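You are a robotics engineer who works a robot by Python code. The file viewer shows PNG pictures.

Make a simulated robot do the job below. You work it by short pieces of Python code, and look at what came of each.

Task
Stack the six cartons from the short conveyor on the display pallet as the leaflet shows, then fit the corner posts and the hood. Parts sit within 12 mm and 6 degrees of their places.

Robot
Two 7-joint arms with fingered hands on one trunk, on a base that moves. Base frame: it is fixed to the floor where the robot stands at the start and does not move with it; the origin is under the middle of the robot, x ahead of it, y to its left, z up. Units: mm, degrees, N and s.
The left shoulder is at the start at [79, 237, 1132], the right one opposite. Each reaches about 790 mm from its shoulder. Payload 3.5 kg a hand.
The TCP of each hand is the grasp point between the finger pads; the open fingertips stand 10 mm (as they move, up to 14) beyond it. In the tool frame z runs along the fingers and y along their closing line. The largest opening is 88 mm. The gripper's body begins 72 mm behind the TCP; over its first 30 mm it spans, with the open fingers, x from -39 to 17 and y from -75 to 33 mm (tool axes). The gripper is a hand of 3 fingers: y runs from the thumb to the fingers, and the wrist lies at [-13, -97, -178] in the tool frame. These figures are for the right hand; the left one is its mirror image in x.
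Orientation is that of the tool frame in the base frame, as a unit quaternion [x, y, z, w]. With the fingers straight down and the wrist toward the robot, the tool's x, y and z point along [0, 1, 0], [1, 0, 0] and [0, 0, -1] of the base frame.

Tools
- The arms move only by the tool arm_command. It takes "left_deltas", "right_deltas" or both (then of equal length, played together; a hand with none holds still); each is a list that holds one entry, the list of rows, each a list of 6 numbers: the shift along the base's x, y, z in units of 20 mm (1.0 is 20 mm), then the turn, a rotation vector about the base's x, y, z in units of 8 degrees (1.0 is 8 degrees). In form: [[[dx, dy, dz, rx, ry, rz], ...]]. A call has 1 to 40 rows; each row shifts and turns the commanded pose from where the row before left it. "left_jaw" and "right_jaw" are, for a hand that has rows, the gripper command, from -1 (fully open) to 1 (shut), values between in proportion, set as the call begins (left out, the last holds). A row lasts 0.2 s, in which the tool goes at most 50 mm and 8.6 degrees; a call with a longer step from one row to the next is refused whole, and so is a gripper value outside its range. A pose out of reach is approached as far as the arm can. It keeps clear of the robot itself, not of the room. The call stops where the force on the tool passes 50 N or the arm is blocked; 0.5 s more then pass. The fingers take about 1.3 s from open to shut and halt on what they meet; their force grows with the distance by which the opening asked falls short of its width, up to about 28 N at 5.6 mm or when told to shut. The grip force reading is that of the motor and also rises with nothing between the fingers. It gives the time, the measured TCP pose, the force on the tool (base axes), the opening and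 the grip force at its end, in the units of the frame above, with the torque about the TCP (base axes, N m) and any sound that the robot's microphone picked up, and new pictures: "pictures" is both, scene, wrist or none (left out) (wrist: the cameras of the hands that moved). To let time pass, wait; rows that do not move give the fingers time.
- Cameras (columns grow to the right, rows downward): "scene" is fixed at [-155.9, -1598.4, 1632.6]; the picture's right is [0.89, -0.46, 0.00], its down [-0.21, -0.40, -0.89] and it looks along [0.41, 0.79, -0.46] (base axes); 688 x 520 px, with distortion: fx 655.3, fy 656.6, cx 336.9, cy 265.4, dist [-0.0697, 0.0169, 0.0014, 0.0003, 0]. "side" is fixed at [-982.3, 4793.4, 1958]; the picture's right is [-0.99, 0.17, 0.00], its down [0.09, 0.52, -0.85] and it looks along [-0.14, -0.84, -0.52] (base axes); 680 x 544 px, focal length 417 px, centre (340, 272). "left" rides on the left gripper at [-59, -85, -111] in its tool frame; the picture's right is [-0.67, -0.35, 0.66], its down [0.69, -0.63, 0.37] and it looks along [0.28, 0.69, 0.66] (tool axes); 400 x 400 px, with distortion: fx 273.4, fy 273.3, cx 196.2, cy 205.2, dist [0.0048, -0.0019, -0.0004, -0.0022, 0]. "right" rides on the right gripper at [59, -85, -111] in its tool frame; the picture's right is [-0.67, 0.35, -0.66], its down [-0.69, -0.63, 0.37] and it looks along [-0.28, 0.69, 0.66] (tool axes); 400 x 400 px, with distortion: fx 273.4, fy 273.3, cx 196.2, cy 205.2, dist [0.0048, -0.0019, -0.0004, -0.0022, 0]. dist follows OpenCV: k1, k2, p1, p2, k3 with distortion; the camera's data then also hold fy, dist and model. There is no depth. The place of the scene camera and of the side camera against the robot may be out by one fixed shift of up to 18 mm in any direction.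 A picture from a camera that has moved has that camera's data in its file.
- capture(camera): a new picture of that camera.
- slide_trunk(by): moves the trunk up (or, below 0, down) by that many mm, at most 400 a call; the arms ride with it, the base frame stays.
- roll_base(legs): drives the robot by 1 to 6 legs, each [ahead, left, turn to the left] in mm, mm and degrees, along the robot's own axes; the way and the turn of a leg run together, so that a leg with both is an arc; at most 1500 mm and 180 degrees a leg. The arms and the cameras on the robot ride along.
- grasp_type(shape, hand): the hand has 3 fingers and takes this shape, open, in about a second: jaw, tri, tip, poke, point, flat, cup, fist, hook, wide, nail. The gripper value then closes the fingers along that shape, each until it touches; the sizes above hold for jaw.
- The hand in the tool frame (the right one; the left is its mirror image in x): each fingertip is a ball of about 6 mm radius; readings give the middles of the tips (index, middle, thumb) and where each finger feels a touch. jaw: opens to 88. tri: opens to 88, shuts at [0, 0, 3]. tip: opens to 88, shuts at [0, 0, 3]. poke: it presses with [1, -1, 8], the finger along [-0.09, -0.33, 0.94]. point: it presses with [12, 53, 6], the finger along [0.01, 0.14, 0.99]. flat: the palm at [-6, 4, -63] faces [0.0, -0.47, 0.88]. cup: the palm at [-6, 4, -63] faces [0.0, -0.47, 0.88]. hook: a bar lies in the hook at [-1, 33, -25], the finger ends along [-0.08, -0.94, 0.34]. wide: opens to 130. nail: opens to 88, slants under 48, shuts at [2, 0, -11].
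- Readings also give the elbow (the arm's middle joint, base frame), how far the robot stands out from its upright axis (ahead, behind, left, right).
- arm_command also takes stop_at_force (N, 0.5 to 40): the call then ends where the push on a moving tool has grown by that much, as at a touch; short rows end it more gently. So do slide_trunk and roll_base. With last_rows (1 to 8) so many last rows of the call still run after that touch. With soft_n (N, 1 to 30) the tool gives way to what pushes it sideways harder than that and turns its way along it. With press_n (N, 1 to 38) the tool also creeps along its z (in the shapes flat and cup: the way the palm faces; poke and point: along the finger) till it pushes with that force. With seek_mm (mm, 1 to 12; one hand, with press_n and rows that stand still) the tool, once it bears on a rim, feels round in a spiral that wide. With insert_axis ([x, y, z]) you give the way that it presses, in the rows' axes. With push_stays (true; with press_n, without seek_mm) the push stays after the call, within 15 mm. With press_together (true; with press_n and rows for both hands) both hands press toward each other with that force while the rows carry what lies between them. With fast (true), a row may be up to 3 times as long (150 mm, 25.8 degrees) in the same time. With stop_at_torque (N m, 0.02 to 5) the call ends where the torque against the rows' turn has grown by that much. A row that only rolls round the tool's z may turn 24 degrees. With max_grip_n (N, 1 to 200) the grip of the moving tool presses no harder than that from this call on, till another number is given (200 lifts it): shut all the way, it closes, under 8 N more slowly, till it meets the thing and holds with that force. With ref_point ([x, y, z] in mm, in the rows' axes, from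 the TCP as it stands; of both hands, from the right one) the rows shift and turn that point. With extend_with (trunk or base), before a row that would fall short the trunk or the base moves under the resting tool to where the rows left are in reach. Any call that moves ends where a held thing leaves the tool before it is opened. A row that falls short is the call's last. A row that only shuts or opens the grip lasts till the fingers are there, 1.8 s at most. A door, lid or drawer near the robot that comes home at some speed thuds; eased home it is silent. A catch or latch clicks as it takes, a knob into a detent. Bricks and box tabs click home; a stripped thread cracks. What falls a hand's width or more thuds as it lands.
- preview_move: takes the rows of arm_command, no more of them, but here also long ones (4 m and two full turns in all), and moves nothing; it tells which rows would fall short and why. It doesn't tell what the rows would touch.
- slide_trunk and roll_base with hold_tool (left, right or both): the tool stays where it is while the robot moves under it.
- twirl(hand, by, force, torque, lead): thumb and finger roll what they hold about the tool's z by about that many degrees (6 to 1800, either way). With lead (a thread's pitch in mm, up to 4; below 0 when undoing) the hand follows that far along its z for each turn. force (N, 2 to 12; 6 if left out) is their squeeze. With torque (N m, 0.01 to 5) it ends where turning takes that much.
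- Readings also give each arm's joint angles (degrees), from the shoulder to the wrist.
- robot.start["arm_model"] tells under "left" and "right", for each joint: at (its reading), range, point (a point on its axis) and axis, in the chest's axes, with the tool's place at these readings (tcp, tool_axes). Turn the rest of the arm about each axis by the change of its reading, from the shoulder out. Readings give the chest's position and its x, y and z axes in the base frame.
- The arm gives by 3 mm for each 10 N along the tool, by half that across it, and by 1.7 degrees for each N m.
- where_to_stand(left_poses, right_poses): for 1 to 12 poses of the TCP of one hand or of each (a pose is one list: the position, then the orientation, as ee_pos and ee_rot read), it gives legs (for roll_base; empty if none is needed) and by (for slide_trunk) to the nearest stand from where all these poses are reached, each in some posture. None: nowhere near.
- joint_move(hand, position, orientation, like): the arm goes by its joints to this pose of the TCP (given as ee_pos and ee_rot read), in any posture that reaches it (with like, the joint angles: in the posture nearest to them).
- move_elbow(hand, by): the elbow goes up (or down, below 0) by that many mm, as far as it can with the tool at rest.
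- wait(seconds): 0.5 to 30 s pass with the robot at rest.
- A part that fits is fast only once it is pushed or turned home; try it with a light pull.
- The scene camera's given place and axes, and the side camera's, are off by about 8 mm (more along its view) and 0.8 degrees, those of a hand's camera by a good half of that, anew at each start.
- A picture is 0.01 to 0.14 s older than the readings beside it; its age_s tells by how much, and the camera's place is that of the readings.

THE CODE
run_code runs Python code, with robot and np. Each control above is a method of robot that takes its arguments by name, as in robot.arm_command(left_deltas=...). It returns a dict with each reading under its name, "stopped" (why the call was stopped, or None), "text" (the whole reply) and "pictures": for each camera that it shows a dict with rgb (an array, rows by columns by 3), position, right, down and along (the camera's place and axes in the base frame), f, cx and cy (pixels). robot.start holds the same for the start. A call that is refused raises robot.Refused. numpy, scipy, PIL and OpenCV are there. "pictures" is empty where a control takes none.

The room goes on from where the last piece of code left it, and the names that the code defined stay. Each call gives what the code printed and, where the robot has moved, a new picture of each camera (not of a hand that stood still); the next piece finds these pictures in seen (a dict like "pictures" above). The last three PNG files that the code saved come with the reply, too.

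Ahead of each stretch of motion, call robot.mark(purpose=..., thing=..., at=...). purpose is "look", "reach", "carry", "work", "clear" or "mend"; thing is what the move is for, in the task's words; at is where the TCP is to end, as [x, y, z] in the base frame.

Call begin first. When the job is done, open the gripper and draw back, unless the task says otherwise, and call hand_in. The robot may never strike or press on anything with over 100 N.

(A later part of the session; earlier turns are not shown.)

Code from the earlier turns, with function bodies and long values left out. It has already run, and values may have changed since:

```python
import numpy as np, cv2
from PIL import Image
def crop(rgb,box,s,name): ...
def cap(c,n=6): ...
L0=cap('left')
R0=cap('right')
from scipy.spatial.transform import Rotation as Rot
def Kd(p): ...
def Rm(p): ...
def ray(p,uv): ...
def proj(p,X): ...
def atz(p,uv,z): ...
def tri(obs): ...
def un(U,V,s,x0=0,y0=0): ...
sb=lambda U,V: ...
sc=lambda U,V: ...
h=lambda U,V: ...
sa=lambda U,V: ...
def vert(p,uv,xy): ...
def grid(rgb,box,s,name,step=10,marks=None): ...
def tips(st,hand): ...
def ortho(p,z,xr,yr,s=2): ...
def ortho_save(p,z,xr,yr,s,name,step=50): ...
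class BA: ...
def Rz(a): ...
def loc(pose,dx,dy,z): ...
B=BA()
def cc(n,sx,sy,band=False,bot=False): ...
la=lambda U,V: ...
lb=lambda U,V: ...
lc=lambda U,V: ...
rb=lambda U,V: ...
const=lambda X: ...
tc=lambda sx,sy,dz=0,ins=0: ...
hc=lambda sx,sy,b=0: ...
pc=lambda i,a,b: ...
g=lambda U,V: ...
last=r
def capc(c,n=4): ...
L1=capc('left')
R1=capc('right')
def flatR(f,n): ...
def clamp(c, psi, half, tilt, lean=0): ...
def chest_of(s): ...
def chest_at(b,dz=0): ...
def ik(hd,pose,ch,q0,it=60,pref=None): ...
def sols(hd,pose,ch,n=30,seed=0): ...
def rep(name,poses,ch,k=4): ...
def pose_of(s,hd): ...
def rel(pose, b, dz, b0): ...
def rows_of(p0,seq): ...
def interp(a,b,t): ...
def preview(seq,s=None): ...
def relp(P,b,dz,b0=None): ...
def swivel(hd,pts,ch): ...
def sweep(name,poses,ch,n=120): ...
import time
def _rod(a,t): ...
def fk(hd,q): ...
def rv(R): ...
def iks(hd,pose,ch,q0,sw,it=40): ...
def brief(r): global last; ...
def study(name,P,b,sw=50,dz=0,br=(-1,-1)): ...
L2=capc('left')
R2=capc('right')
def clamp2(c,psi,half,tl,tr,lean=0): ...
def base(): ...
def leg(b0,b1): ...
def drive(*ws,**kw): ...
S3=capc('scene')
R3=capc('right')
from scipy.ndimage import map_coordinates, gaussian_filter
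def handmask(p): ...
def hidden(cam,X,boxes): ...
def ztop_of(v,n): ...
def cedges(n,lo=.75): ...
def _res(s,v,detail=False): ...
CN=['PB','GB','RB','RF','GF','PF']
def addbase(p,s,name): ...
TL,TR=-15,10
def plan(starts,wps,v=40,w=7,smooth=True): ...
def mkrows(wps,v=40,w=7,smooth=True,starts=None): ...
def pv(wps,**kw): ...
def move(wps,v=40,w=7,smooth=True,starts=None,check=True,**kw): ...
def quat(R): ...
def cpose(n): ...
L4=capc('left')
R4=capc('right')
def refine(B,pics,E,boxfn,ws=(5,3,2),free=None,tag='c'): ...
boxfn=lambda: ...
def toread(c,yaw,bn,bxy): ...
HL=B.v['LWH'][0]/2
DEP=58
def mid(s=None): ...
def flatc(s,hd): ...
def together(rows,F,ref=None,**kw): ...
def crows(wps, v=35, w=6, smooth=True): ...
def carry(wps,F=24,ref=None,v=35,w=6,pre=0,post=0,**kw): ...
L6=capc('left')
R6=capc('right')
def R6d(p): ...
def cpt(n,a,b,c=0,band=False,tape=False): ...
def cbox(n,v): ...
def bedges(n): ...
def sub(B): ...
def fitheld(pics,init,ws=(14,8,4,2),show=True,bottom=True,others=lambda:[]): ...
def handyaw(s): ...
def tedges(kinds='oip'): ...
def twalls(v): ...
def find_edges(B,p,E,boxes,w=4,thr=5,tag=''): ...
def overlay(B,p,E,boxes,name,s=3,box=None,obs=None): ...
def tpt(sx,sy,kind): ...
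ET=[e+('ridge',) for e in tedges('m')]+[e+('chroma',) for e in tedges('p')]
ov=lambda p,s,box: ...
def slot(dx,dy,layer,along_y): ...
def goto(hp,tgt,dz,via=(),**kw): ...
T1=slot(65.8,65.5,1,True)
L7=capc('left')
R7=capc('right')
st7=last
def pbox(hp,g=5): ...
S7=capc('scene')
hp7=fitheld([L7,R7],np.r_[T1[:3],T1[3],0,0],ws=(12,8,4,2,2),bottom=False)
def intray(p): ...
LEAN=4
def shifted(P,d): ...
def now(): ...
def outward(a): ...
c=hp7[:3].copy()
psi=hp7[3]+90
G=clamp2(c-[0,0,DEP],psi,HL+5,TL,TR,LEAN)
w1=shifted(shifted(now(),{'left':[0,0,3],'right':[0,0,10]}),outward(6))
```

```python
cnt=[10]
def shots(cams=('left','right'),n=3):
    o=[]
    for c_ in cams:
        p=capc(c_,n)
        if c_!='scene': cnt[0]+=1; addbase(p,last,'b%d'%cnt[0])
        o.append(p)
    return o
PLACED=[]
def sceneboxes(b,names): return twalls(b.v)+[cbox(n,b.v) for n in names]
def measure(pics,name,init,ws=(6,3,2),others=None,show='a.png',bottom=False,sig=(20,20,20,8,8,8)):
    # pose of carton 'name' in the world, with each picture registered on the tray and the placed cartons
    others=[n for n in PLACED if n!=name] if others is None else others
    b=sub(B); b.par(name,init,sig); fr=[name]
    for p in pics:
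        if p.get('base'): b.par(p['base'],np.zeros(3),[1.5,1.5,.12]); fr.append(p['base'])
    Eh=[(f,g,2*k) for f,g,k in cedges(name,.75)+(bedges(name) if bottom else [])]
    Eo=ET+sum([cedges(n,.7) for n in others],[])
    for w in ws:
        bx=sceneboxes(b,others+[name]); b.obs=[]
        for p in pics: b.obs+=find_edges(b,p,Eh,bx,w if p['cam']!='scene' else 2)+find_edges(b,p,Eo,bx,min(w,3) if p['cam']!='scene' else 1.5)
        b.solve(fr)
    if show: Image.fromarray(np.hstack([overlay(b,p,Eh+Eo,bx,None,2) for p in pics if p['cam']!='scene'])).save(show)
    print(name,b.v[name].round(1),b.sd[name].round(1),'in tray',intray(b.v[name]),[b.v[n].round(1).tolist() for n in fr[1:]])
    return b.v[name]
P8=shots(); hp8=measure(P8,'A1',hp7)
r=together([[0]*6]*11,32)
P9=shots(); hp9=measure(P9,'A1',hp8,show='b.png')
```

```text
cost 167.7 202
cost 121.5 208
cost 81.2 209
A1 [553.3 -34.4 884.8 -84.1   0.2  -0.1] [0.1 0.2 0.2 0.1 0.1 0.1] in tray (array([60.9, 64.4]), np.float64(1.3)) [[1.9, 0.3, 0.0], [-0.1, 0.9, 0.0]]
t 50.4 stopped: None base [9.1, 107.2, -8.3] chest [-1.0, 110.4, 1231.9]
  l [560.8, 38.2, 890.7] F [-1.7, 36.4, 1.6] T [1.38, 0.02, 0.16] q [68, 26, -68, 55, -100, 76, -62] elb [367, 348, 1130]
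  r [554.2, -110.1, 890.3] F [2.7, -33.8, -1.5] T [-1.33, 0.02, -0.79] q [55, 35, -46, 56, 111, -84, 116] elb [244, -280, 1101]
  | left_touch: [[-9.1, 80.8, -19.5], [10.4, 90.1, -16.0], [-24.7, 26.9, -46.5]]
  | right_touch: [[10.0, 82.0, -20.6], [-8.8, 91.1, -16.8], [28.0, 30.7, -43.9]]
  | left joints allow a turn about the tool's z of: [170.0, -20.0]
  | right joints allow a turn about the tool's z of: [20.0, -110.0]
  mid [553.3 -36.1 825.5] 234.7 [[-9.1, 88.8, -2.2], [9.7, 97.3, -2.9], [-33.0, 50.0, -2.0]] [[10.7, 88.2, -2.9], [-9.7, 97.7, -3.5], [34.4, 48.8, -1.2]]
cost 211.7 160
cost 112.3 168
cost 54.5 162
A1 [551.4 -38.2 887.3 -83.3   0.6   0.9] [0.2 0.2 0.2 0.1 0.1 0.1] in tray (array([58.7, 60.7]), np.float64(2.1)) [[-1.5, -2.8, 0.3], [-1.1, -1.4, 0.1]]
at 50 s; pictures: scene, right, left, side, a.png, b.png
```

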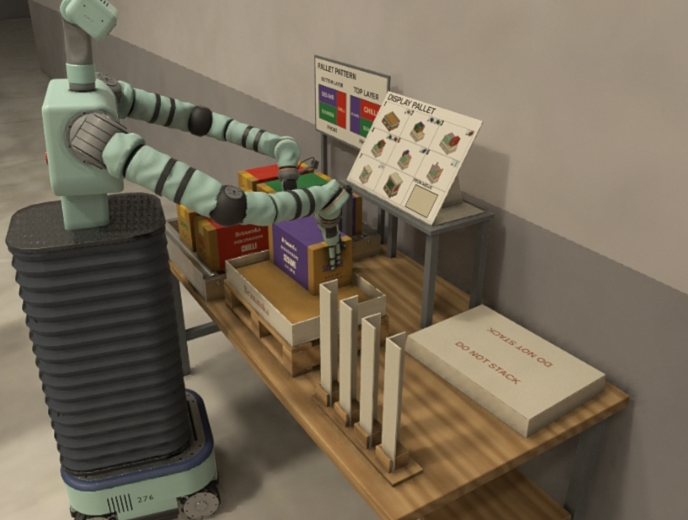

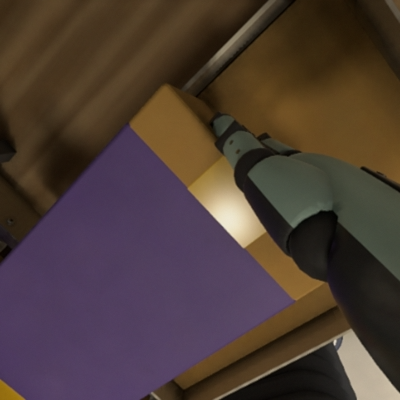

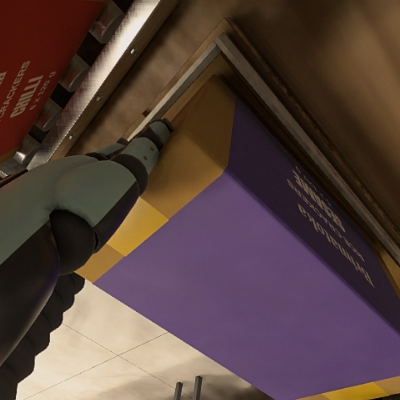

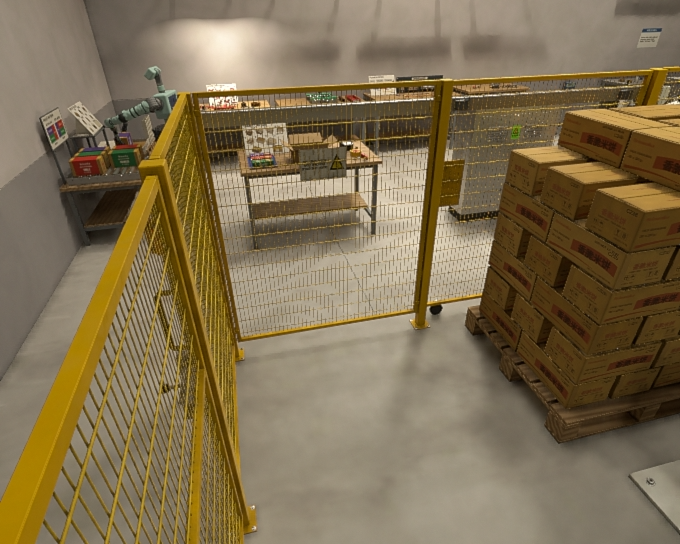

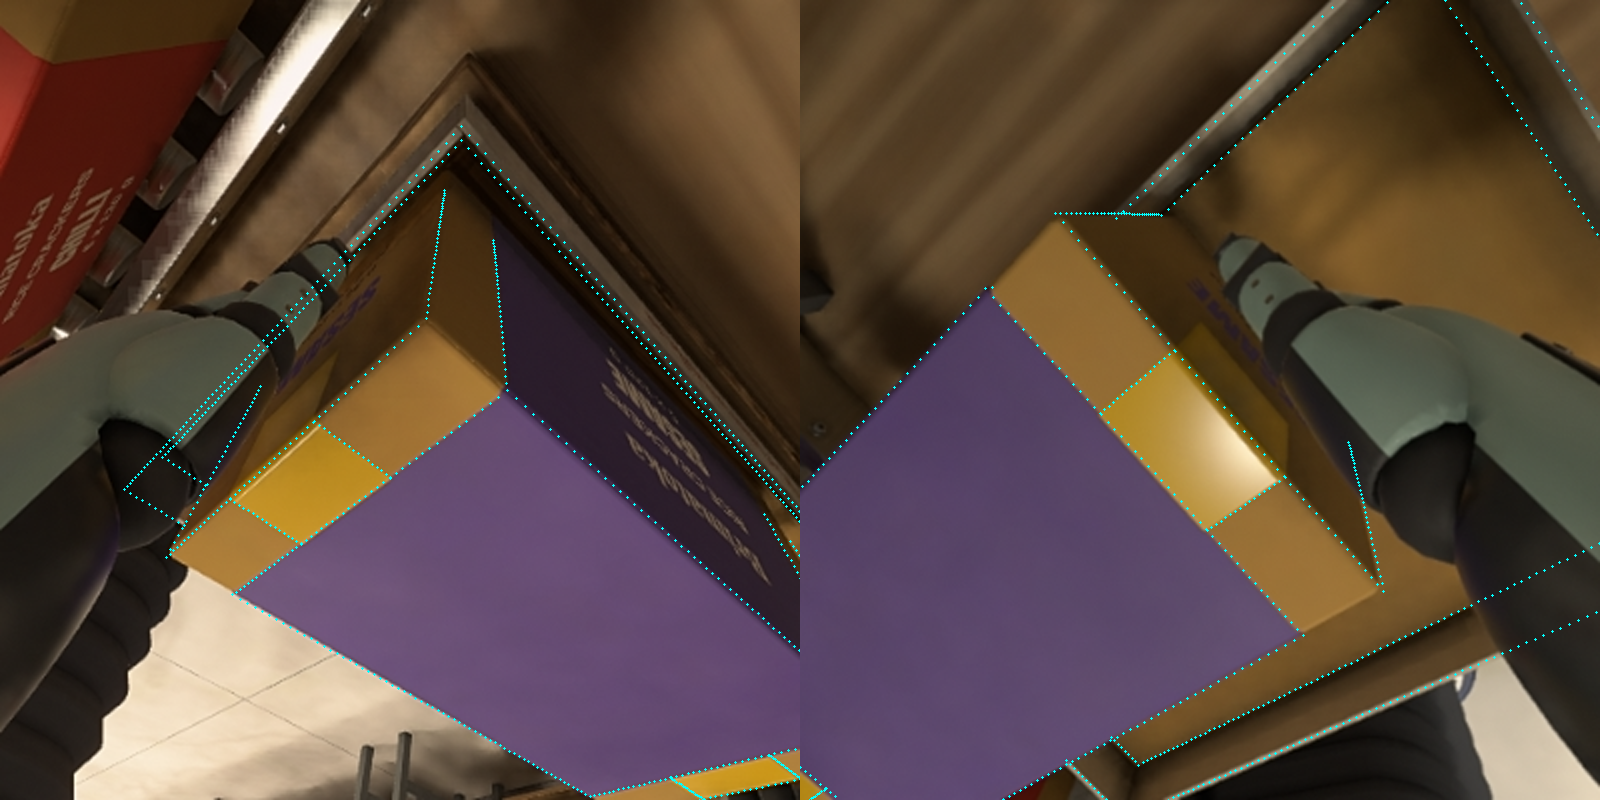

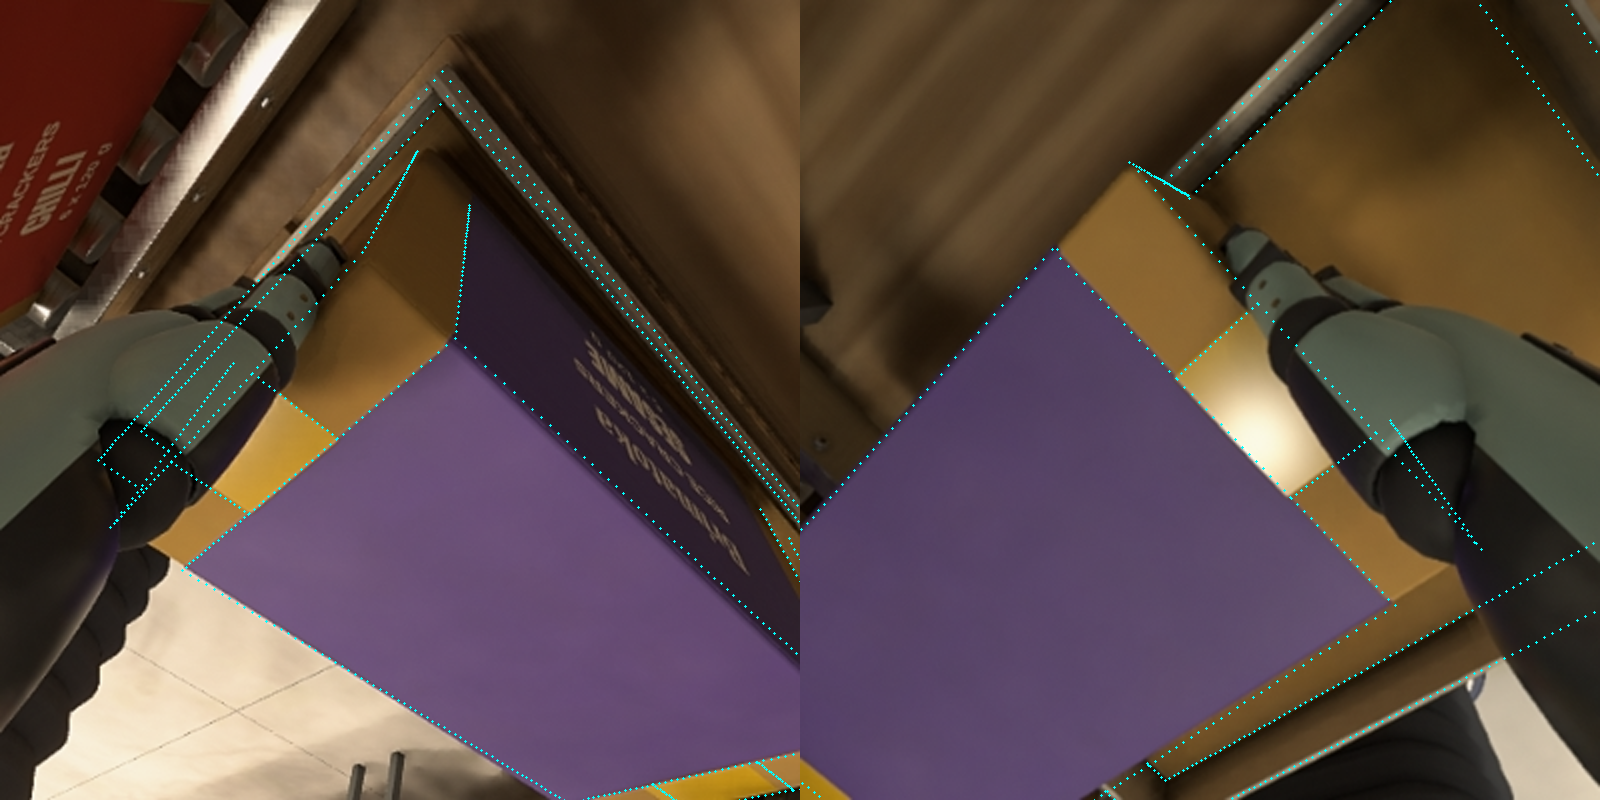

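```python
def bright(p,g=.6):
    q=dict(p); q['rgb']=(255*(p['rgb']/255.)**g).astype(np.uint8); return q
B.par('A1',hp8); Eh=cedges('A1',1)+bedges('A1'); bx=sceneboxes(B,['A1'])
box=(170,15,310,155)
Image.fromarray(np.hstack([overlay(B,bright(P8[0]),[],bx,None,6,box),overlay(B,bright(P8[0]),Eh+tedges('oip'),bx,None,6,box)])).save('a.png')
Image.fromarray(np.hstack([overlay(B,bright(P9[0]),[],bx,None,6,box),overlay(B,bright(P9[0]),Eh+tedges('oip'),bx,None,6,box)])).save('b.png')
box=(120,0,260,140)
Image.fromarray(np.hstack([overlay(B,bright(P8[1]),Eh+tedges('oip'),bx,None,6,box),overlay(B,bright(P9[1]),Eh+tedges('oip'),bx,None,6,box)])).save('c.png')
```

```text
at 50 s; pictures: a.png, b.png, c.png
```

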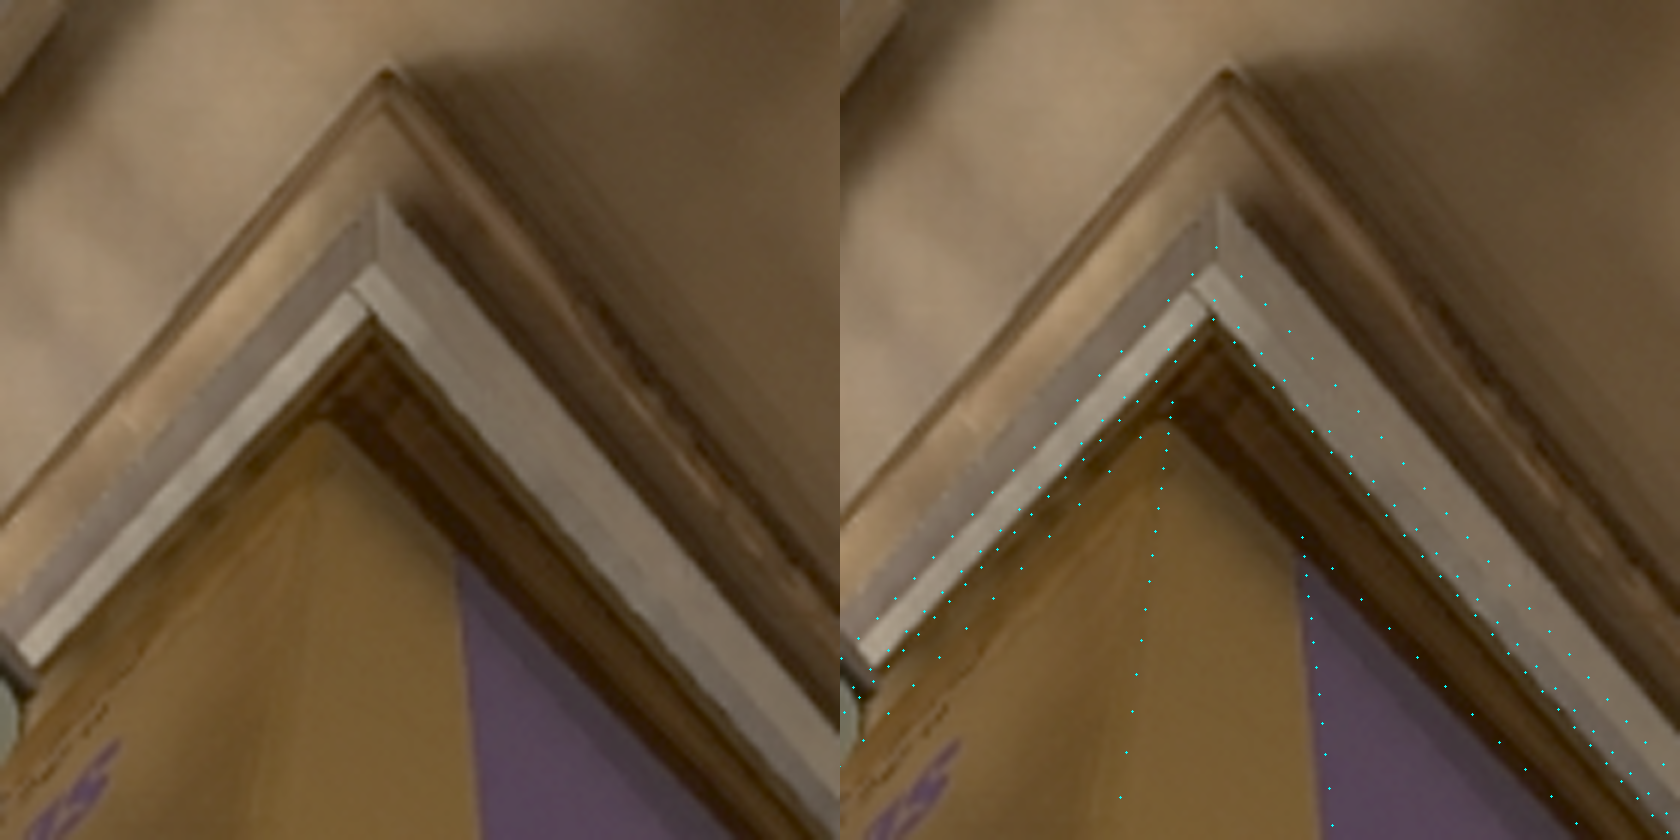

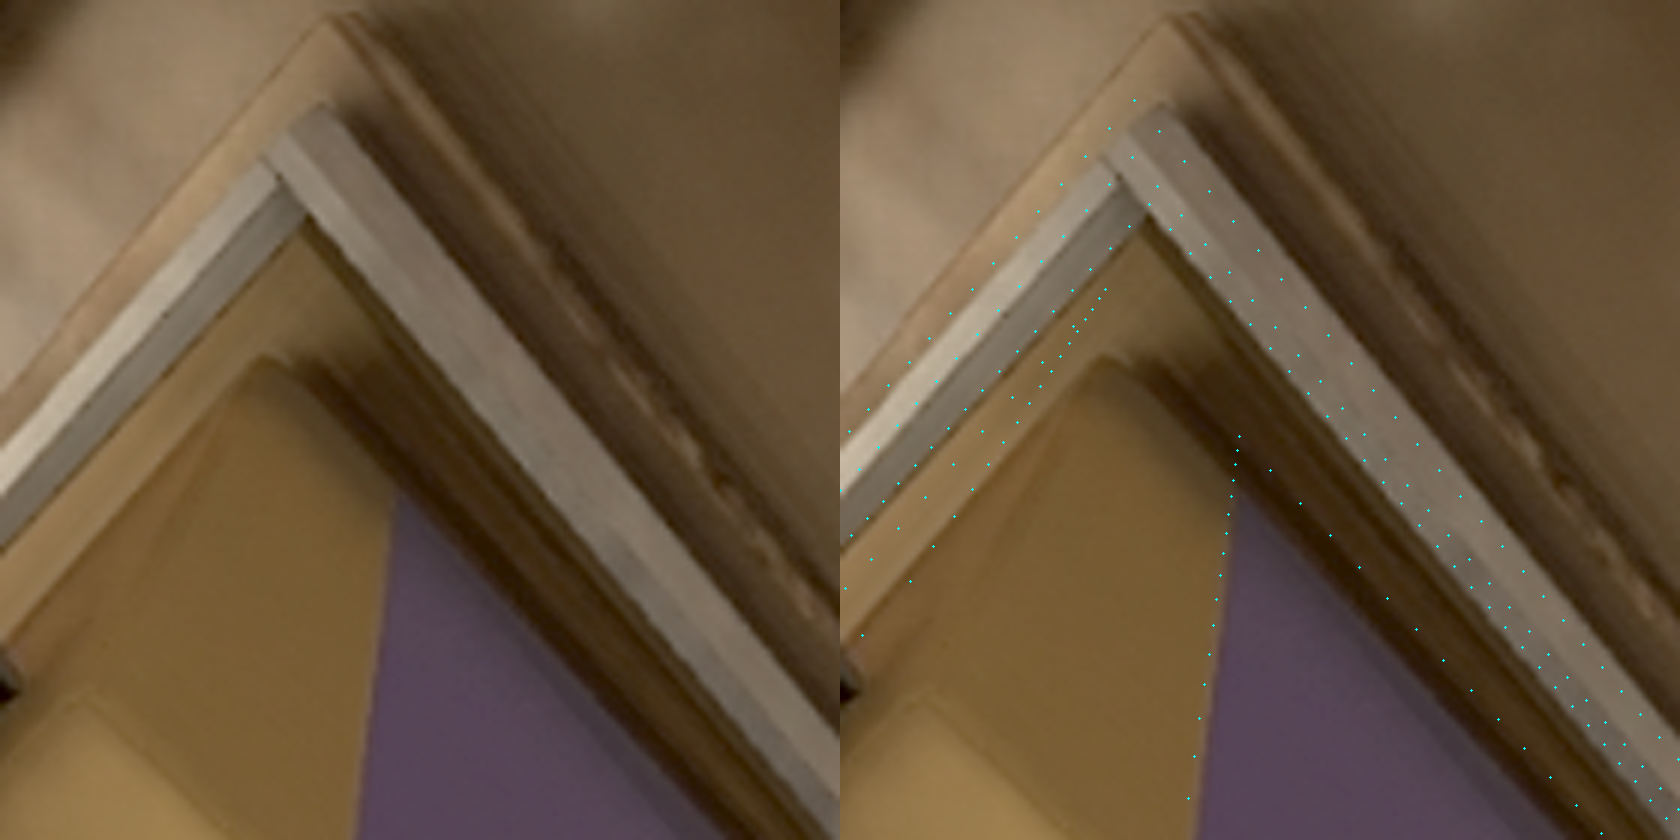

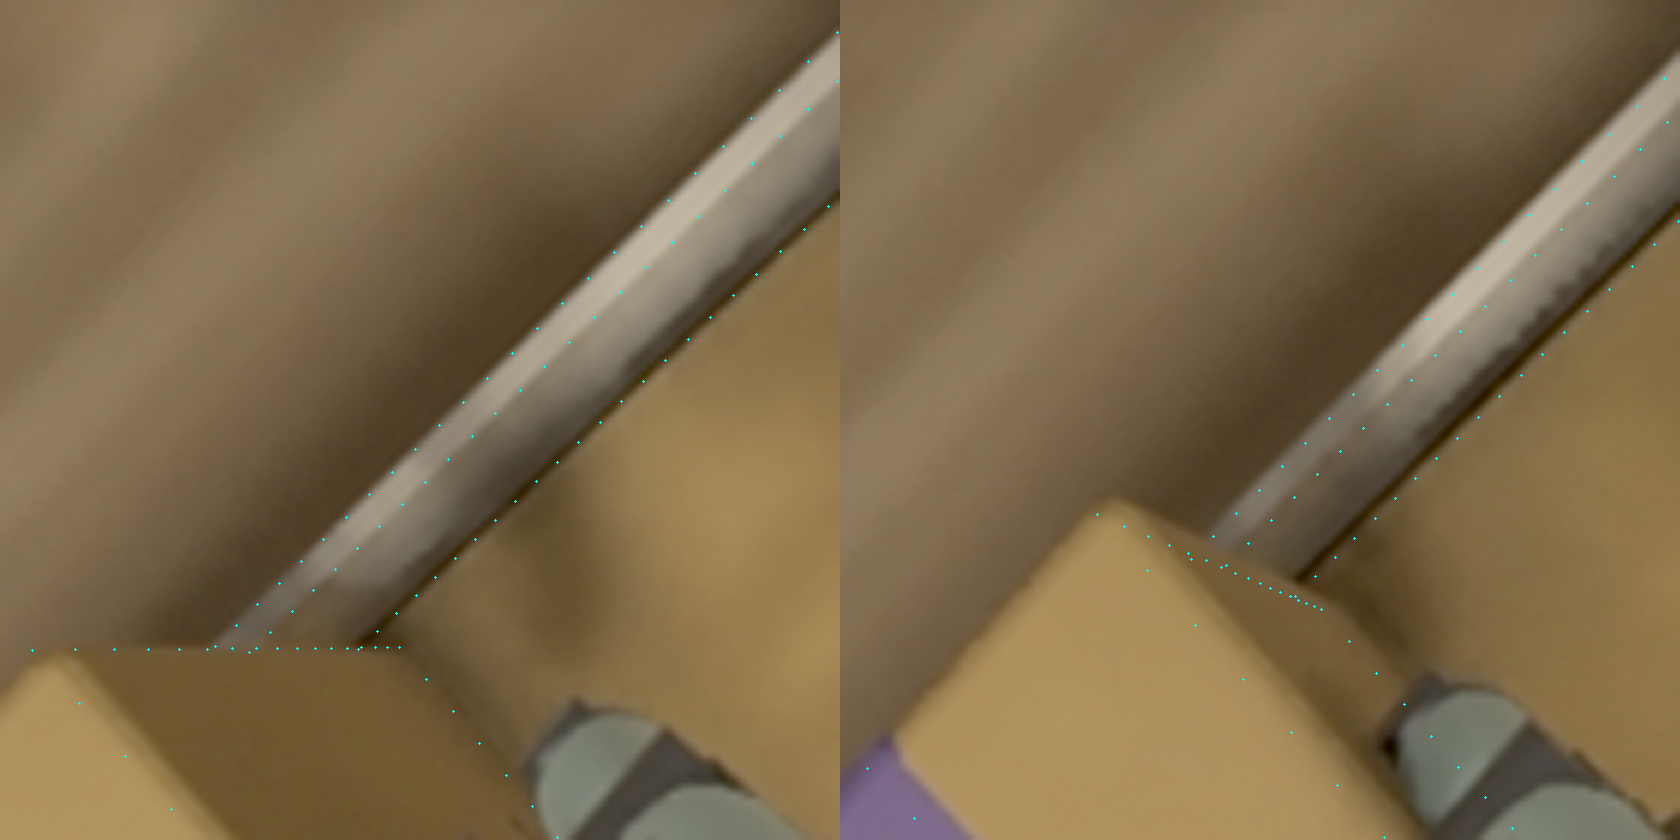

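```python
def T_(X): t=B.v['tray']; return (Rz(-t[2])@(np.array(X)-np.r_[t[:2],0])).round(1)
for P,pts in ((P8[0],dict(rim_in=((372,316),772.8),rim_out=((378,262),772.8),rim_in_far=((805,838),772.8),band_bot=((457,553),743.5),edge_bot=((740,838),743.5),end_bot=((100,645),743.5),outer_bot=((380,197),708))),
              (P9[0],dict(rim_in=((278,178),772.8),rim_out=((288,130),772.8),rim_in_far=((815,835),772.8),pad_c=((303,222),742),band_bot=((396,488),743.5),edge_bot=((728,838),743.5),end_bot=((20,632),743.5)))):
    cam=B.cam(P); print('cam',T_(cam['position']))
    for k,(q,z) in pts.items(): print(k,T_(atz(cam,un(*q,6,170,15),z)))
print(B.v['trayD']/2)
```

```text
cam [164.5 230.1 995.2]
rim_in [137.  202.9 772.8]
rim_out [141.5 206.7 772.8]
rim_in_far [134.2 109.3 772.8]
band_bot [120.5 166.8 743.5]
edge_bot [122.9 100.4 743.5]
end_bot [ 71.9 195.2 743.5]
outer_bot [140.9 206.1 708. ]
cam [161.3 202.  997.9]
rim_in [135.7 203.6 772.8]
rim_out [139.9 206.3 772.8]
rim_in_far [134.   92.3 772.8]
pad_c [131.  197.7 742. ]
band_bot [117.5 163.3 743.5]
edge_bot [120.3  86.5 743.5]
end_bot [ 60.5 188.  743.5]
[142.3766898  208.00785997 386.3946099 ]
at 50 s; pictures: none, as the robot has not moved
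```

```python
RR=3.5
def cpose6(v,n):
    p=v[n]
    return (np.r_[p[:2],ztop_of(v,n)],Rz(p[2])) if len(p)==3 else (p[:3],R6d(p))
def cloc(n,a,b,c,off=(0,0,0),band=False,tape=False):
    off=np.array(off,float)
    def f(v):
        o,R=cpose6(v,n); D=v['LWH']
        return o+R@(np.array([a*(D[0]/2-(v['band'][0] if band else 0)),b*(v['tape'][0]/2 if tape else D[1]/2),-c*D[2]])+off)
    return f
def cedges2(b,p,n,mul=1,lo=.8,bottom=False):
    o,R=cpose6(b.v,n); cl=R.T@(b.cam(p)['position']-o); D=b.v['LWH']; E=[]
    def rounded(A,Bb,n1,n2,k,band=False):
        n1=np.array(n1,float);n2=np.array(n2,float); m0=np.array([(A[0]+Bb[0])/4*D[0],(A[1]+Bb[1])/4*D[1],-(A[2]+Bb[2])/2*D[2]])
        d=cl-m0; d1,d2=d@n1,d@n2
        if d1<=0 and d2<=0: return
        if d1>0 and d2>0: m=(n1+n2)/np.sqrt(2); sg=2.5
        else:
            m=(n1*abs(d2)+n2*abs(d1))/np.hypot(d1,d2); sg=1
        off=RR*(m-n1-n2); E.append((cloc(n,*A,off,band),cloc(n,*Bb,off,band),k*mul,'grad',sg))
    for s in (-1,1):
        rounded((-1,s,0),(1,s,0),(0,s,0),(0,0,1),8,True); rounded((s,-.9,0),(s,.9,0),(s,0,0),(0,0,1),6)
        if bottom: rounded((-1,s,1),(1,s,1),(0,s,0),(0,0,-1),8,True); rounded((s,-.9,1),(s,.9,1),(s,0,0),(0,0,-1),5)
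        E.append((cloc(n,s,-.92,0,band=1),cloc(n,s,.92,0,band=1),6*mul,'grad',1))
        for t in (-1,1):
            E.append((cloc(n,s,t,0,(-4*s,0,0),tape=1),cloc(n,s,t,0,band=1,tape=1),2*mul,'grad',1))
            if cl[1]*t>D[1]/2+12: E.append((cloc(n,s,t,.04,band=1),cloc(n,s,t,lo,band=1),4*mul,'grad',1))
            rounded((s,t,.04),(s,t,lo),(s,0,0),(0,t,0),4)
    return E
B.par('zb',708,3)
def tloc(sx,sy,ax,kind):
    def f(v):
        ins={'o':0,'ob':0,'i':v['tw'][0],'p':v['pad'][0]}[kind]; z={'p':v['pad'][1],'ob':v['zb'][0]}.get(kind,v['trayD'][2]); D=v['trayD']
        return loc(v['tray'],sx*(D[0]/2-(ins if ax==0 else 14)),sy*(D[1]/2-(ins if ax==1 else 14)),z)
    return f
def tedges2(b,p):
    t=b.v['tray']; cl=Rz(-t[2])@(b.cam(p)['position']-np.r_[t[:2],0]); D=b.v['trayD']; E=[]; tw=b.v['tw'][0]
    for ax in (0,1):
        for s in (-1,1):
            u=cl[ax]*s-D[ax]/2; ends=((s,-1),(s,1)) if ax==0 else ((-1,s),(1,s)); ks=['ob' if u>0 else 'o']
            if u>-tw: ks.append('i')
            elif (-u-b.v['pad'][0])/(cl[2]-b.v['pad'][1])>(b.v['pad'][0]-tw)/28: ks.append('p')
            for k in ks: E.append((tloc(*ends[0],ax,k),tloc(*ends[1],ax,k),22 if ax==0 else 16,'gray',1.5 if k=='ob' else 1))
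    return E
import inspect
def find_edges(B,p,E,boxes,w=4,thr=4,tag=''):
    cam=B.cam(p); img=p.get('_f')
    if img is None: img=p['_f']=gaussian_filter(p['rgb'].astype(float),(.5,.5,0))
    m=handmask(p); Hh,Ww=m.shape; out=[]; boxes=list(boxes)+list(p.get('boxes',[]))
    for e in E:
        f,g,k=e[:3]; mode=e[3] if len(e)>3 else 'grad'; sg=e[4] if len(e)>4 else 1
        a,b=f(B.v),g(B.v); ts=(np.arange(k)+.5)/k*.9+.05; X=a+np.outer(ts,b-a)
        cz=(X-cam['position'])@Rm(cam).T
        ok=(cz[:,2]>20)&(np.hypot(cz[:,0],cz[:,1])<1.15*cz[:,2])&~hidden(cam,X+(cam['position']-X)/np.linalg.norm(cam['position']-X,axis=1)[:,None]*e[5] if len(e)>5 else X,boxes)
        if not ok.any(): continue
        uv=proj(cam,X); tg=proj(cam,X+(b-a)*.01)-uv; ln=np.linalg.norm(tg,axis=1); got=[]
        for i in np.where(ok)[0]:
            u=uv[i]
            if ln[i]<.05 or not(w+2<u[0]<Ww-w-3 and w+2<u[1]<Hh-w-3) or m[int(u[1]),int(u[0])]: continue
            t=tg[i]/ln[i]; n=np.array([-t[1],t[0]]); hl=min(2.,ln[i]*100/k/3)
            d=2 if mode!='ridge' else int(round(4*max(1.5,4.*p['f']/cz[i,2]*.9)))
            ss=np.arange(-w*4-d,w*4+d+.1)/4
            P=u+ss[:,None,None]*n+np.linspace(-hl,hl,5)[None,:,None]*t
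            prof=np.stack([map_coordinates(img[...,c],[P[...,1],P[...,0]],order=1,mode='nearest').mean(1) for c in range(3)],1)
            if mode=='grad': gr=np.linalg.norm(prof[4:]-prof[:-4],axis=1)
            elif mode=='chroma': y=prof[:,0]-prof[:,2]; gr=np.abs(y[4:]-y[:-4])
            elif mode=='gray': y=prof[:,2]-.5*prof[:,0]; gr=np.abs(y[4:]-y[:-4])*1.5
            else: y=prof[:,1:].mean(1); gr=y[d:-d]-(y[:-2*d]+y[2*d:])/2
            s2=ss[d:-d]; j=np.argmax(gr*np.exp(-(s2/(1.3*w))**2))
            while 0<j<len(gr)-1 and max(gr[j-1],gr[j+1])>gr[j]: j+=1 if gr[j+1]>gr[j-1] else -1
            if gr[j]<thr or j<1 or j>len(gr)-2: continue
            sl=slice(max(j-3,0),j+4); ww=np.clip(gr[sl]-.6*gr[j],0,None); got.append(u+n*(s2[sl]@ww/ww.sum()))
        if got: out.append(('l',p,(f,g),np.array(got),sg*(.6 if p['cam']!='scene' else .7),tag))
    return out
def _cam(s,p,v=None):
    v=v or s.v; d=v['c_'+p['cam']]
    if '_R' not in p: U,_,Vt=np.linalg.svd(Rm(p)); p['_R']=U@Vt
    R=p['_R']; q={k:p[k] for k in ('f','cx','cy','fy','dist','cam','rgb') if k in p}
    if p.get('own') and p['own'] in v: d=d+v[p['own']]
    q['position']=p['position']+R.T@d[:3]; a=np.radians(d[3:]); na=np.linalg.norm(a)
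    q['right'],q['down'],q['along']=(_rod(a/na,na) if na>0 else np.eye(3))@R; return q
BA.cam=_cam
def own(b,p,name,load=False):
    p['own']=name; p['base']=None; b.par(name,np.zeros(6),[2,2,2,.6,.6,.6] if load else [.8,.8,.8,.12,.12,.12])
def cbox(n,v):
    o,R=cpose6(v,n); return (o+R@[0,0,-v['LWH'][2]/2],R,v['LWH']/2-1.2)
# faster solve with sparse structure
def solve2(s,free=None,it=12):
    names=[n for n in s.v if free is None or n in free]; sz=[len(s.v[n]) for n in names]; ix=np.cumsum([0]+sz)
    class Tr(dict):
        def __getitem__(q,k): q.used.add(k); return dict.__getitem__(q,k)
    def ev(o,v,cache):
        k,p,f,uv,sig,tag=o
        if id(p) not in cache: q=s.cam(p,v); cache[id(p)]=(q['position'],Rm(q))
        pos,R=cache[id(p)]
        if id(uv) not in s.nc:
            K,d=Kd(p); s.nc[id(uv)]=(uv,cv2.undistortPoints(uv.reshape(-1,1,2),K,d)[:,0])
        n=s.nc[id(uv)][1]
        if k=='p': a=R@(f(v)-pos); return (a[:2]/a[2]-n[0])*p['f']/sig
        a=R@(f[0](v)-pos); b=R@(f[1](v)-pos); l=(a[1]*b[2]-a[2]*b[1],a[2]*b[0]-a[0]*b[2],a[0]*b[1]-a[1]*b[0])
        return (n[:,0]*l[0]+n[:,1]*l[1]+l[2])*(p['f']/np.hypot(l[0],l[1])/sig)
    dep={n:[] for n in names}; off=[0]
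    for i,o in enumerate(s.obs):
        t=Tr(s.v); t.used=set(); off.append(off[-1]+len(ev(o,t,{})))
        for n in t.used:
            if n in dep: dep[n].append(i)
    for k in range(it):
        c={}; r=np.concatenate([ev(o,s.v,c) for o in s.obs]) if s.obs else np.zeros(0); J=np.zeros((len(r),ix[-1]))
        for a,n in enumerate(names):
            for j in range(sz[a]):
                v=dict(s.v); v[n]=s.v[n].copy(); v[n][j]+=1e-3; c2={} if (n.startswith('c_') or n.startswith('o_')) else c
                for i in dep[n]: J[off[i]:off[i+1],ix[a]+j]=(ev(s.obs[i],v,c2)-r[off[i]:off[i+1]])/1e-3
        Pw=np.zeros(ix[-1]); Pr=np.zeros(ix[-1])
        for a,n in enumerate(names):
            if n in s.pr: Pw[ix[a]:ix[a+1]]=1/s.pr[n][1]**2; Pr[ix[a]:ix[a+1]]=s.v[n]-s.pr[n][0]
            else: Pw[ix[a]:ix[a+1]]=1e-4
        dx=np.zeros(ix[-1])
        for q in range(8):
            rr=r+J@dx; w=1/np.sqrt(1+(rr/1.5)**2) if (k==0 and q<4) else 1/(1+(rr/2)**2)
            Hh=(J.T*w)@J+np.diag(Pw); dx=-np.linalg.solve(Hh,(J.T*w)@r+Pw*Pr)
        s.v=dict(s.v)
        for a,n in enumerate(names): s.v[n]=s.v[n]+dx[ix[a]:ix[a+1]]
        if np.abs(dx).max()<.05: break
    sd=np.sqrt(np.diag(np.linalg.inv(Hh))); s.sd={n:sd[ix[a]:ix[a+1]] for a,n in enumerate(names)}
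    s.stat=(len(r),round(float(np.median(np.abs(rr))),2) if len(r) else 0,round(float(np.mean(np.abs(rr)>3)),2) if len(r) else 0)
BA.solve=solve2
for n in [n for n in B.v if n[0]=='b' and n[1:].isdigit()]: B.v.pop(n); B.pr.pop(n)
B.par('A1',np.r_[hp8[:2],hp8[3]],[20,20,5]); B.par('tw',4,.5); B.par('z_A1',883,10)
B.pr['c_left']=(np.zeros(6),np.array([3,3,3,.35,.35,.35]));B.pr['c_right']=B.pr['c_left']
views=[(L1,CN),(L2,CN),(R1,[]),(R2,[]),(R3,CN),(L4,CN),(R4,CN),(S3,CN),(P8[0],['A1','RF']),(P8[1],['A1']),(L7,['A1','RF']),(R7,['A1']),(L6,[]),(R6,[])]
for i,(p,_) in enumerate(views):
    if p['cam']!='scene': own(B,p,'o_%d'%i,any(p is q for q in (L7,R7,L6,R6)))
for p in (L7,R7): p.pop('boxes',None)
L0['own']=L1['own'];R0['own']=R1['own']
man=[o for o in B.obs if o[5] not in ('c','t')]
def gather(b,p,names,w,mul=1,tray=True,tag='c'):
    bx=twalls(b.v)+[cbox(n,b.v) for n in names]; w=w if p['cam']!='scene' else min(w,1.5)
    Ed=sum([cedges2(b,p,n,mul) for n in names],[])+(tedges2(b,p) if tray else [])
    return find_edges(b,p,Ed,bx,w,tag=tag),Ed,bx
t0=time.time()
for w in (4,2.5,2):
    B.obs=man+sum([gather(B,p,nm,w,tray=not any(p is q for q in (L4,R4,R3)))[0] for p,nm in views],[]); B.solve(it=3); print(B.stat,time.time()-t0)
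B.show()
```

```text
(1928, 0.26, 0.03) 1.4631118774414062
(1949, 0.25, 0.01) 2.7487611770629883
(1970, 0.25, 0.0) 4.1313254833221436
c_scene [ -4.8 -11.    3.    0.    0.3   0.3] +- [2.1 1.8 3.5 0.1 0.1 0.1]
c_left [ 3.1 -1.6  0.3  0.2 -0.2  0. ] +- [0.6 0.6 0.6 0.1 0.1 0.1]
c_right [ 1.6 -3.   5.7  0.2 -0.4 -0.3] +- [0.6 0.6 0.7 0.1 0.1 0.1]
LWH [260.6 128.7 138.5] +- [0.3 0.2 1.3]
ztop [835.6] +- [0.6]
band [27.7] +- [0.1]
PB [745.3 281.9   4.4] +- [0.6 0.5 0.1]
GB [732.6 446.7   4.4] +- [0.6 0.6 0.1]
RB [719.8 611.1   4.3] +- [0.6 0.7 0.1]
RF [445.5 258.9   4.4] +- [0.4 0.4 0.1]
GF [432.9 423.5   4.4] +- [0.5 0.5 0.1]
PF [420.2 588.1   4.4] +- [0.5 0.6 0.1]
tray [ 497.8 -103.6    4.5] +- [0.5 0.4 0.1]
trayD [282.7 413.7 774.3] +- [0.5 0.5 0.6]
hood [ 869.4 -544.6    7.8] +- [2.1 1.4 0.2]
hoodD [288.9 420.7 665.2 616.7] +- [1.8 1.5 1.8 2.4]
postD [ 43.2 941.1] +- [0.5 0.8]
p0 [ 394.9 -441.8    4.5] +- [1.  0.7 0.7]
p1 [ 401.4 -526.1    5.3] +- [1.1 0.8 1. ]
p2 [ 407.3 -610.7    4.3] +- [1.6 1.9 1.8]
p3 [ 414.1 -694.2    3.9] +- [1.6 1.7 1.7]
tape [43.1] +- [0.1]
tw [3.5] +- [0.2]
pad [  8.3 745.2] +- [0.2 0.7]
A1 [552.6 -34.9 -84.2] +- [0.4 0.4 0.1]
zb [708.7] +- [1.]
z_A1 [885.9] +- [0.6]
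o_0 [-0.1 -0.3 -0.2 -0.  -0.   0.1] +- [0.6 0.6 0.5 0.1 0.1 0.1]
o_1 [ 0.4  0.1  0.4  0.  -0.   0. ] +- [0.6 0.6 0.5 0.1 0.1 0.1]
o_2 [-0.2 -0.1 -0.  -0.  -0.  -0. ] +- [0.6 0.6 0.7 0.1 0.1 0.1]
o_3 [ 0.1 -0.   0.2  0.  -0.1 -0. ] +- [0.7 0.7 0.8 0.1 0.1 0.1]
o_4 [-0.1 -1.2  0.4  0.1 -0.  -0. ] +- [0.6 0.6 0.5 0.1 0.1 0.1]
o_5 [-0.3 -0.1  0.4 -0.   0.  -0. ] +- [0.6 0.6 0.6 0.1 0.1 0.1]
o_6 [ 0.1 -0.3  0.1 -0.   0.1  0.1] +- [0.6 0.6 0.5 0.1 0.1 0.1]
o_8 [ 0.8  0.1 -0.5  0.1  0.  -0. ] +- [0.6 0.6 0.6 0.1 0.1 0.1]
o_9 [ 0.3  0.9  0.1 -0.  -0.  -0.1] +- [0.6 0.6 0.5 0.1 0.1 0.1]
o_10 [-2.9 -0.3 -0.7  0.2 -0.1 -0.2] +- [0.6 0.7 0.6 0.1 0.1 0.1]
o_11 [-0.2  2.9 -3.9 -0.3  0.1  0.2] +- [0.7 0.7 0.6 0.1 0.1 0.1]
o_12 [-0.8  1.  -0.1  0.4  0.2 -0.1] +- [1.8 1.8 2.  0.3 0.3 0.3]
o_13 [-0.3  0.5  2.   0.  -0.1 -0.1] +- [1.6 1.9 1.2 0.2 0.2 0.2]
at 50 s; pictures: none, as the robot has not moved
```

```python
B.v['LWH']=np.array([B.v['LWH'][0],B.v['LWH'][1],140.4]); HL=B.v['LWH'][0]/2
def shots(cams=('left','right'),n=3):
    o=[]
    for c_ in cams:
        p=capc(c_,n); cnt[0]+=1
        if c_!='scene': p['own']='o_s%d'%cnt[0]
        p['st']=last; o.append(p)
    return o
def measure(pics,name,init,ws=(6,3,2),others=None,show='a.png',load=True,sig=(20,20,20,8,8,8),tray=True,flat=False):
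    others=[n for n in PLACED if n!=name] if others is None else others
    b=sub(B); init=np.array(init,float)
    if flat: init[4:]=0; sig=(20,20,1.,8,.15,.15)
    b.par(name,init,sig); fr=[name]
    for p in pics:
        if p['cam']!='scene': own(b,p,p.get('own') or 'o_%d'%id(p),load); fr.append(p['own'])
    for w in ws:
        bx=twalls(b.v)+[cbox(n,b.v) for n in others+[name]]; b.obs=[]; EE=[]
        for p in pics:
            Eh=cedges2(b,p,name,2); Eo=(tedges2(b,p) if tray else [])+sum([cedges2(b,p,n) for n in others],[]); EE.append(Eh+Eo); sc_=p['cam']=='scene'
            b.obs+=find_edges(b,p,Eh,bx,2 if sc_ else w)+find_edges(b,p,Eo,bx,1.5 if sc_ else min(w,6))
        b.solve(fr)
    if show: Image.fromarray(np.hstack([overlay(b,bright(p,.75),e,bx,None,2) for p,e in zip(pics,EE) if p['cam']!='scene'])).save(show)
    h_=b.v[name]; print(name,h_.round(1),'sd',b.sd[name].round(1),'tray',intray(h_),'bottom',intray(h_[:3]+R6d(h_)@[0,0,-140.4])[0],b.stat,[b.v[n].round(1).tolist() for n in fr[1:]])
    return h_
S9=capc('scene')
hp9=measure(P9,'A1',np.r_[552.6,-34.9,885.9,-84.2,0,0],ws=(8,5,3,2),flat=True)
print(intray(B.v['A1']))
```

```text
A1 [551.9 -38.9 885.7 -83.9  -0.1   0.1] sd [0.3 0.4 0.4 0.1 0.1 0.1] tray (array([59. , 60.2]), np.float64(1.7)) bottom [58.8 60.5] (181, 0.35, 0.0) [[0.1, -2.9, -0.1, 0.3, -0.4, -0.0], [3.2, -0.4, -0.6, 0.1, 0.1, -0.1]]
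(array([60. , 64.2]), np.float64(1.3))
at 50 s; pictures: a.png
```

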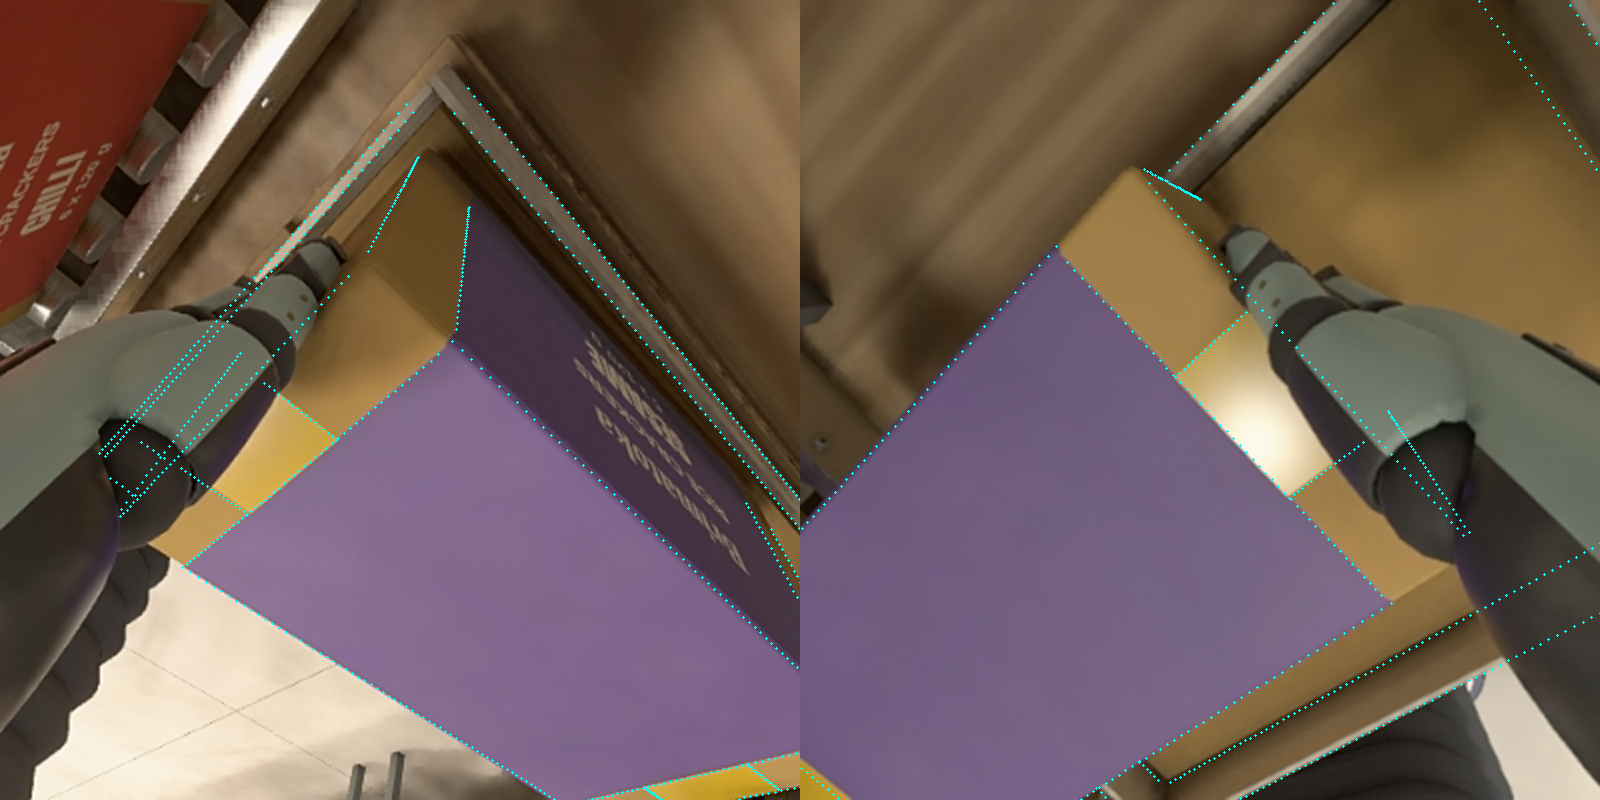

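```python
FS=32
def toward(hp,tgt,dz):
    return np.r_[tgt[:3]+[0,0,dz]-hp[:3],np.degrees(Rot.from_matrix(Rz(tgt[3])@R6d(hp).T).as_rotvec())]
def apply(hp,d):
    R=Rot.from_rotvec(np.radians(d[3:])).as_matrix()@R6d(hp); y=np.degrees(np.arctan2(R[1,0],R[0,0])); e=np.degrees(rv(Rz(-y)@R))
    return np.r_[hp[:3]+d[:3],y,e[:2]]
T1=slot(65.3,65.3,1,True); d=toward(hp9,T1,5); print(d.round(1))
r=carry([[0,0,5,0],d],F=FS,ref=hp9[:3],v=4,w=1)
P10=shots(); hp10=measure(P10,'A1',apply(hp9,d))
```

```text
[ 5.9  5.6  4.9 -0.1 -0.1 -1.7]
t 51.9 stopped: None base [9.1, 107.2, -8.3] chest [-0.3, 108.1, 1231.8]
  l [569.7, 44.6, 894.5] F [-0.8, 33.2, -5.1] T [1.41, -0.01, 0.08] q [69, 26, -68, 52, -99, 78, -67] elb [372, 343, 1136]
  r [557.9, -108.0, 894.2] F [2.2, -33.0, -5.1] T [-1.45, -0.04, -0.72] q [55, 35, -46, 57, 110, -84, 119] elb [241, -282, 1101]
  | left_touch: [[-11.4, 79.6, -18.4], [8.0, 88.2, -14.5], [-37.6, 45.9, -34.3]]
  | right_touch: [[10.4, 79.5, -17.6], [-8.9, 88.8, -15.0], [37.7, 46.3, -34.0]]
  | left joints allow a turn about the tool's z of: [170.0, -20.0]
  | right joints allow a turn about the tool's z of: [20.0, -110.0]
  mid [560.  -31.6 829.5] 239.6 [[-10.8, 87.8, 0.7], [8.0, 97.3, 0.6], [-34.5, 48.2, 1.1]] [[10.8, 88.2, 0.2], [-7.5, 98.4, -0.4], [34.8, 48.4, 1.8]]
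A1 [560.7 -33.9 890.7 -86.1  -0.1   0. ] sd [0.3 0.5 0.5 0.1 0.2 0.2] tray (array([68.1, 64.5]), np.float64(-0.6)) bottom [67.8 64.6] (175, 0.43, 0.0) [[1.9, -3.7, -1.2, 0.4, 0.1, -0.1], [3.1, -1.3, -1.4, 0.1, 0.4, -0.5]]
at 52 s; pictures: scene, right, left, side, a.png
```

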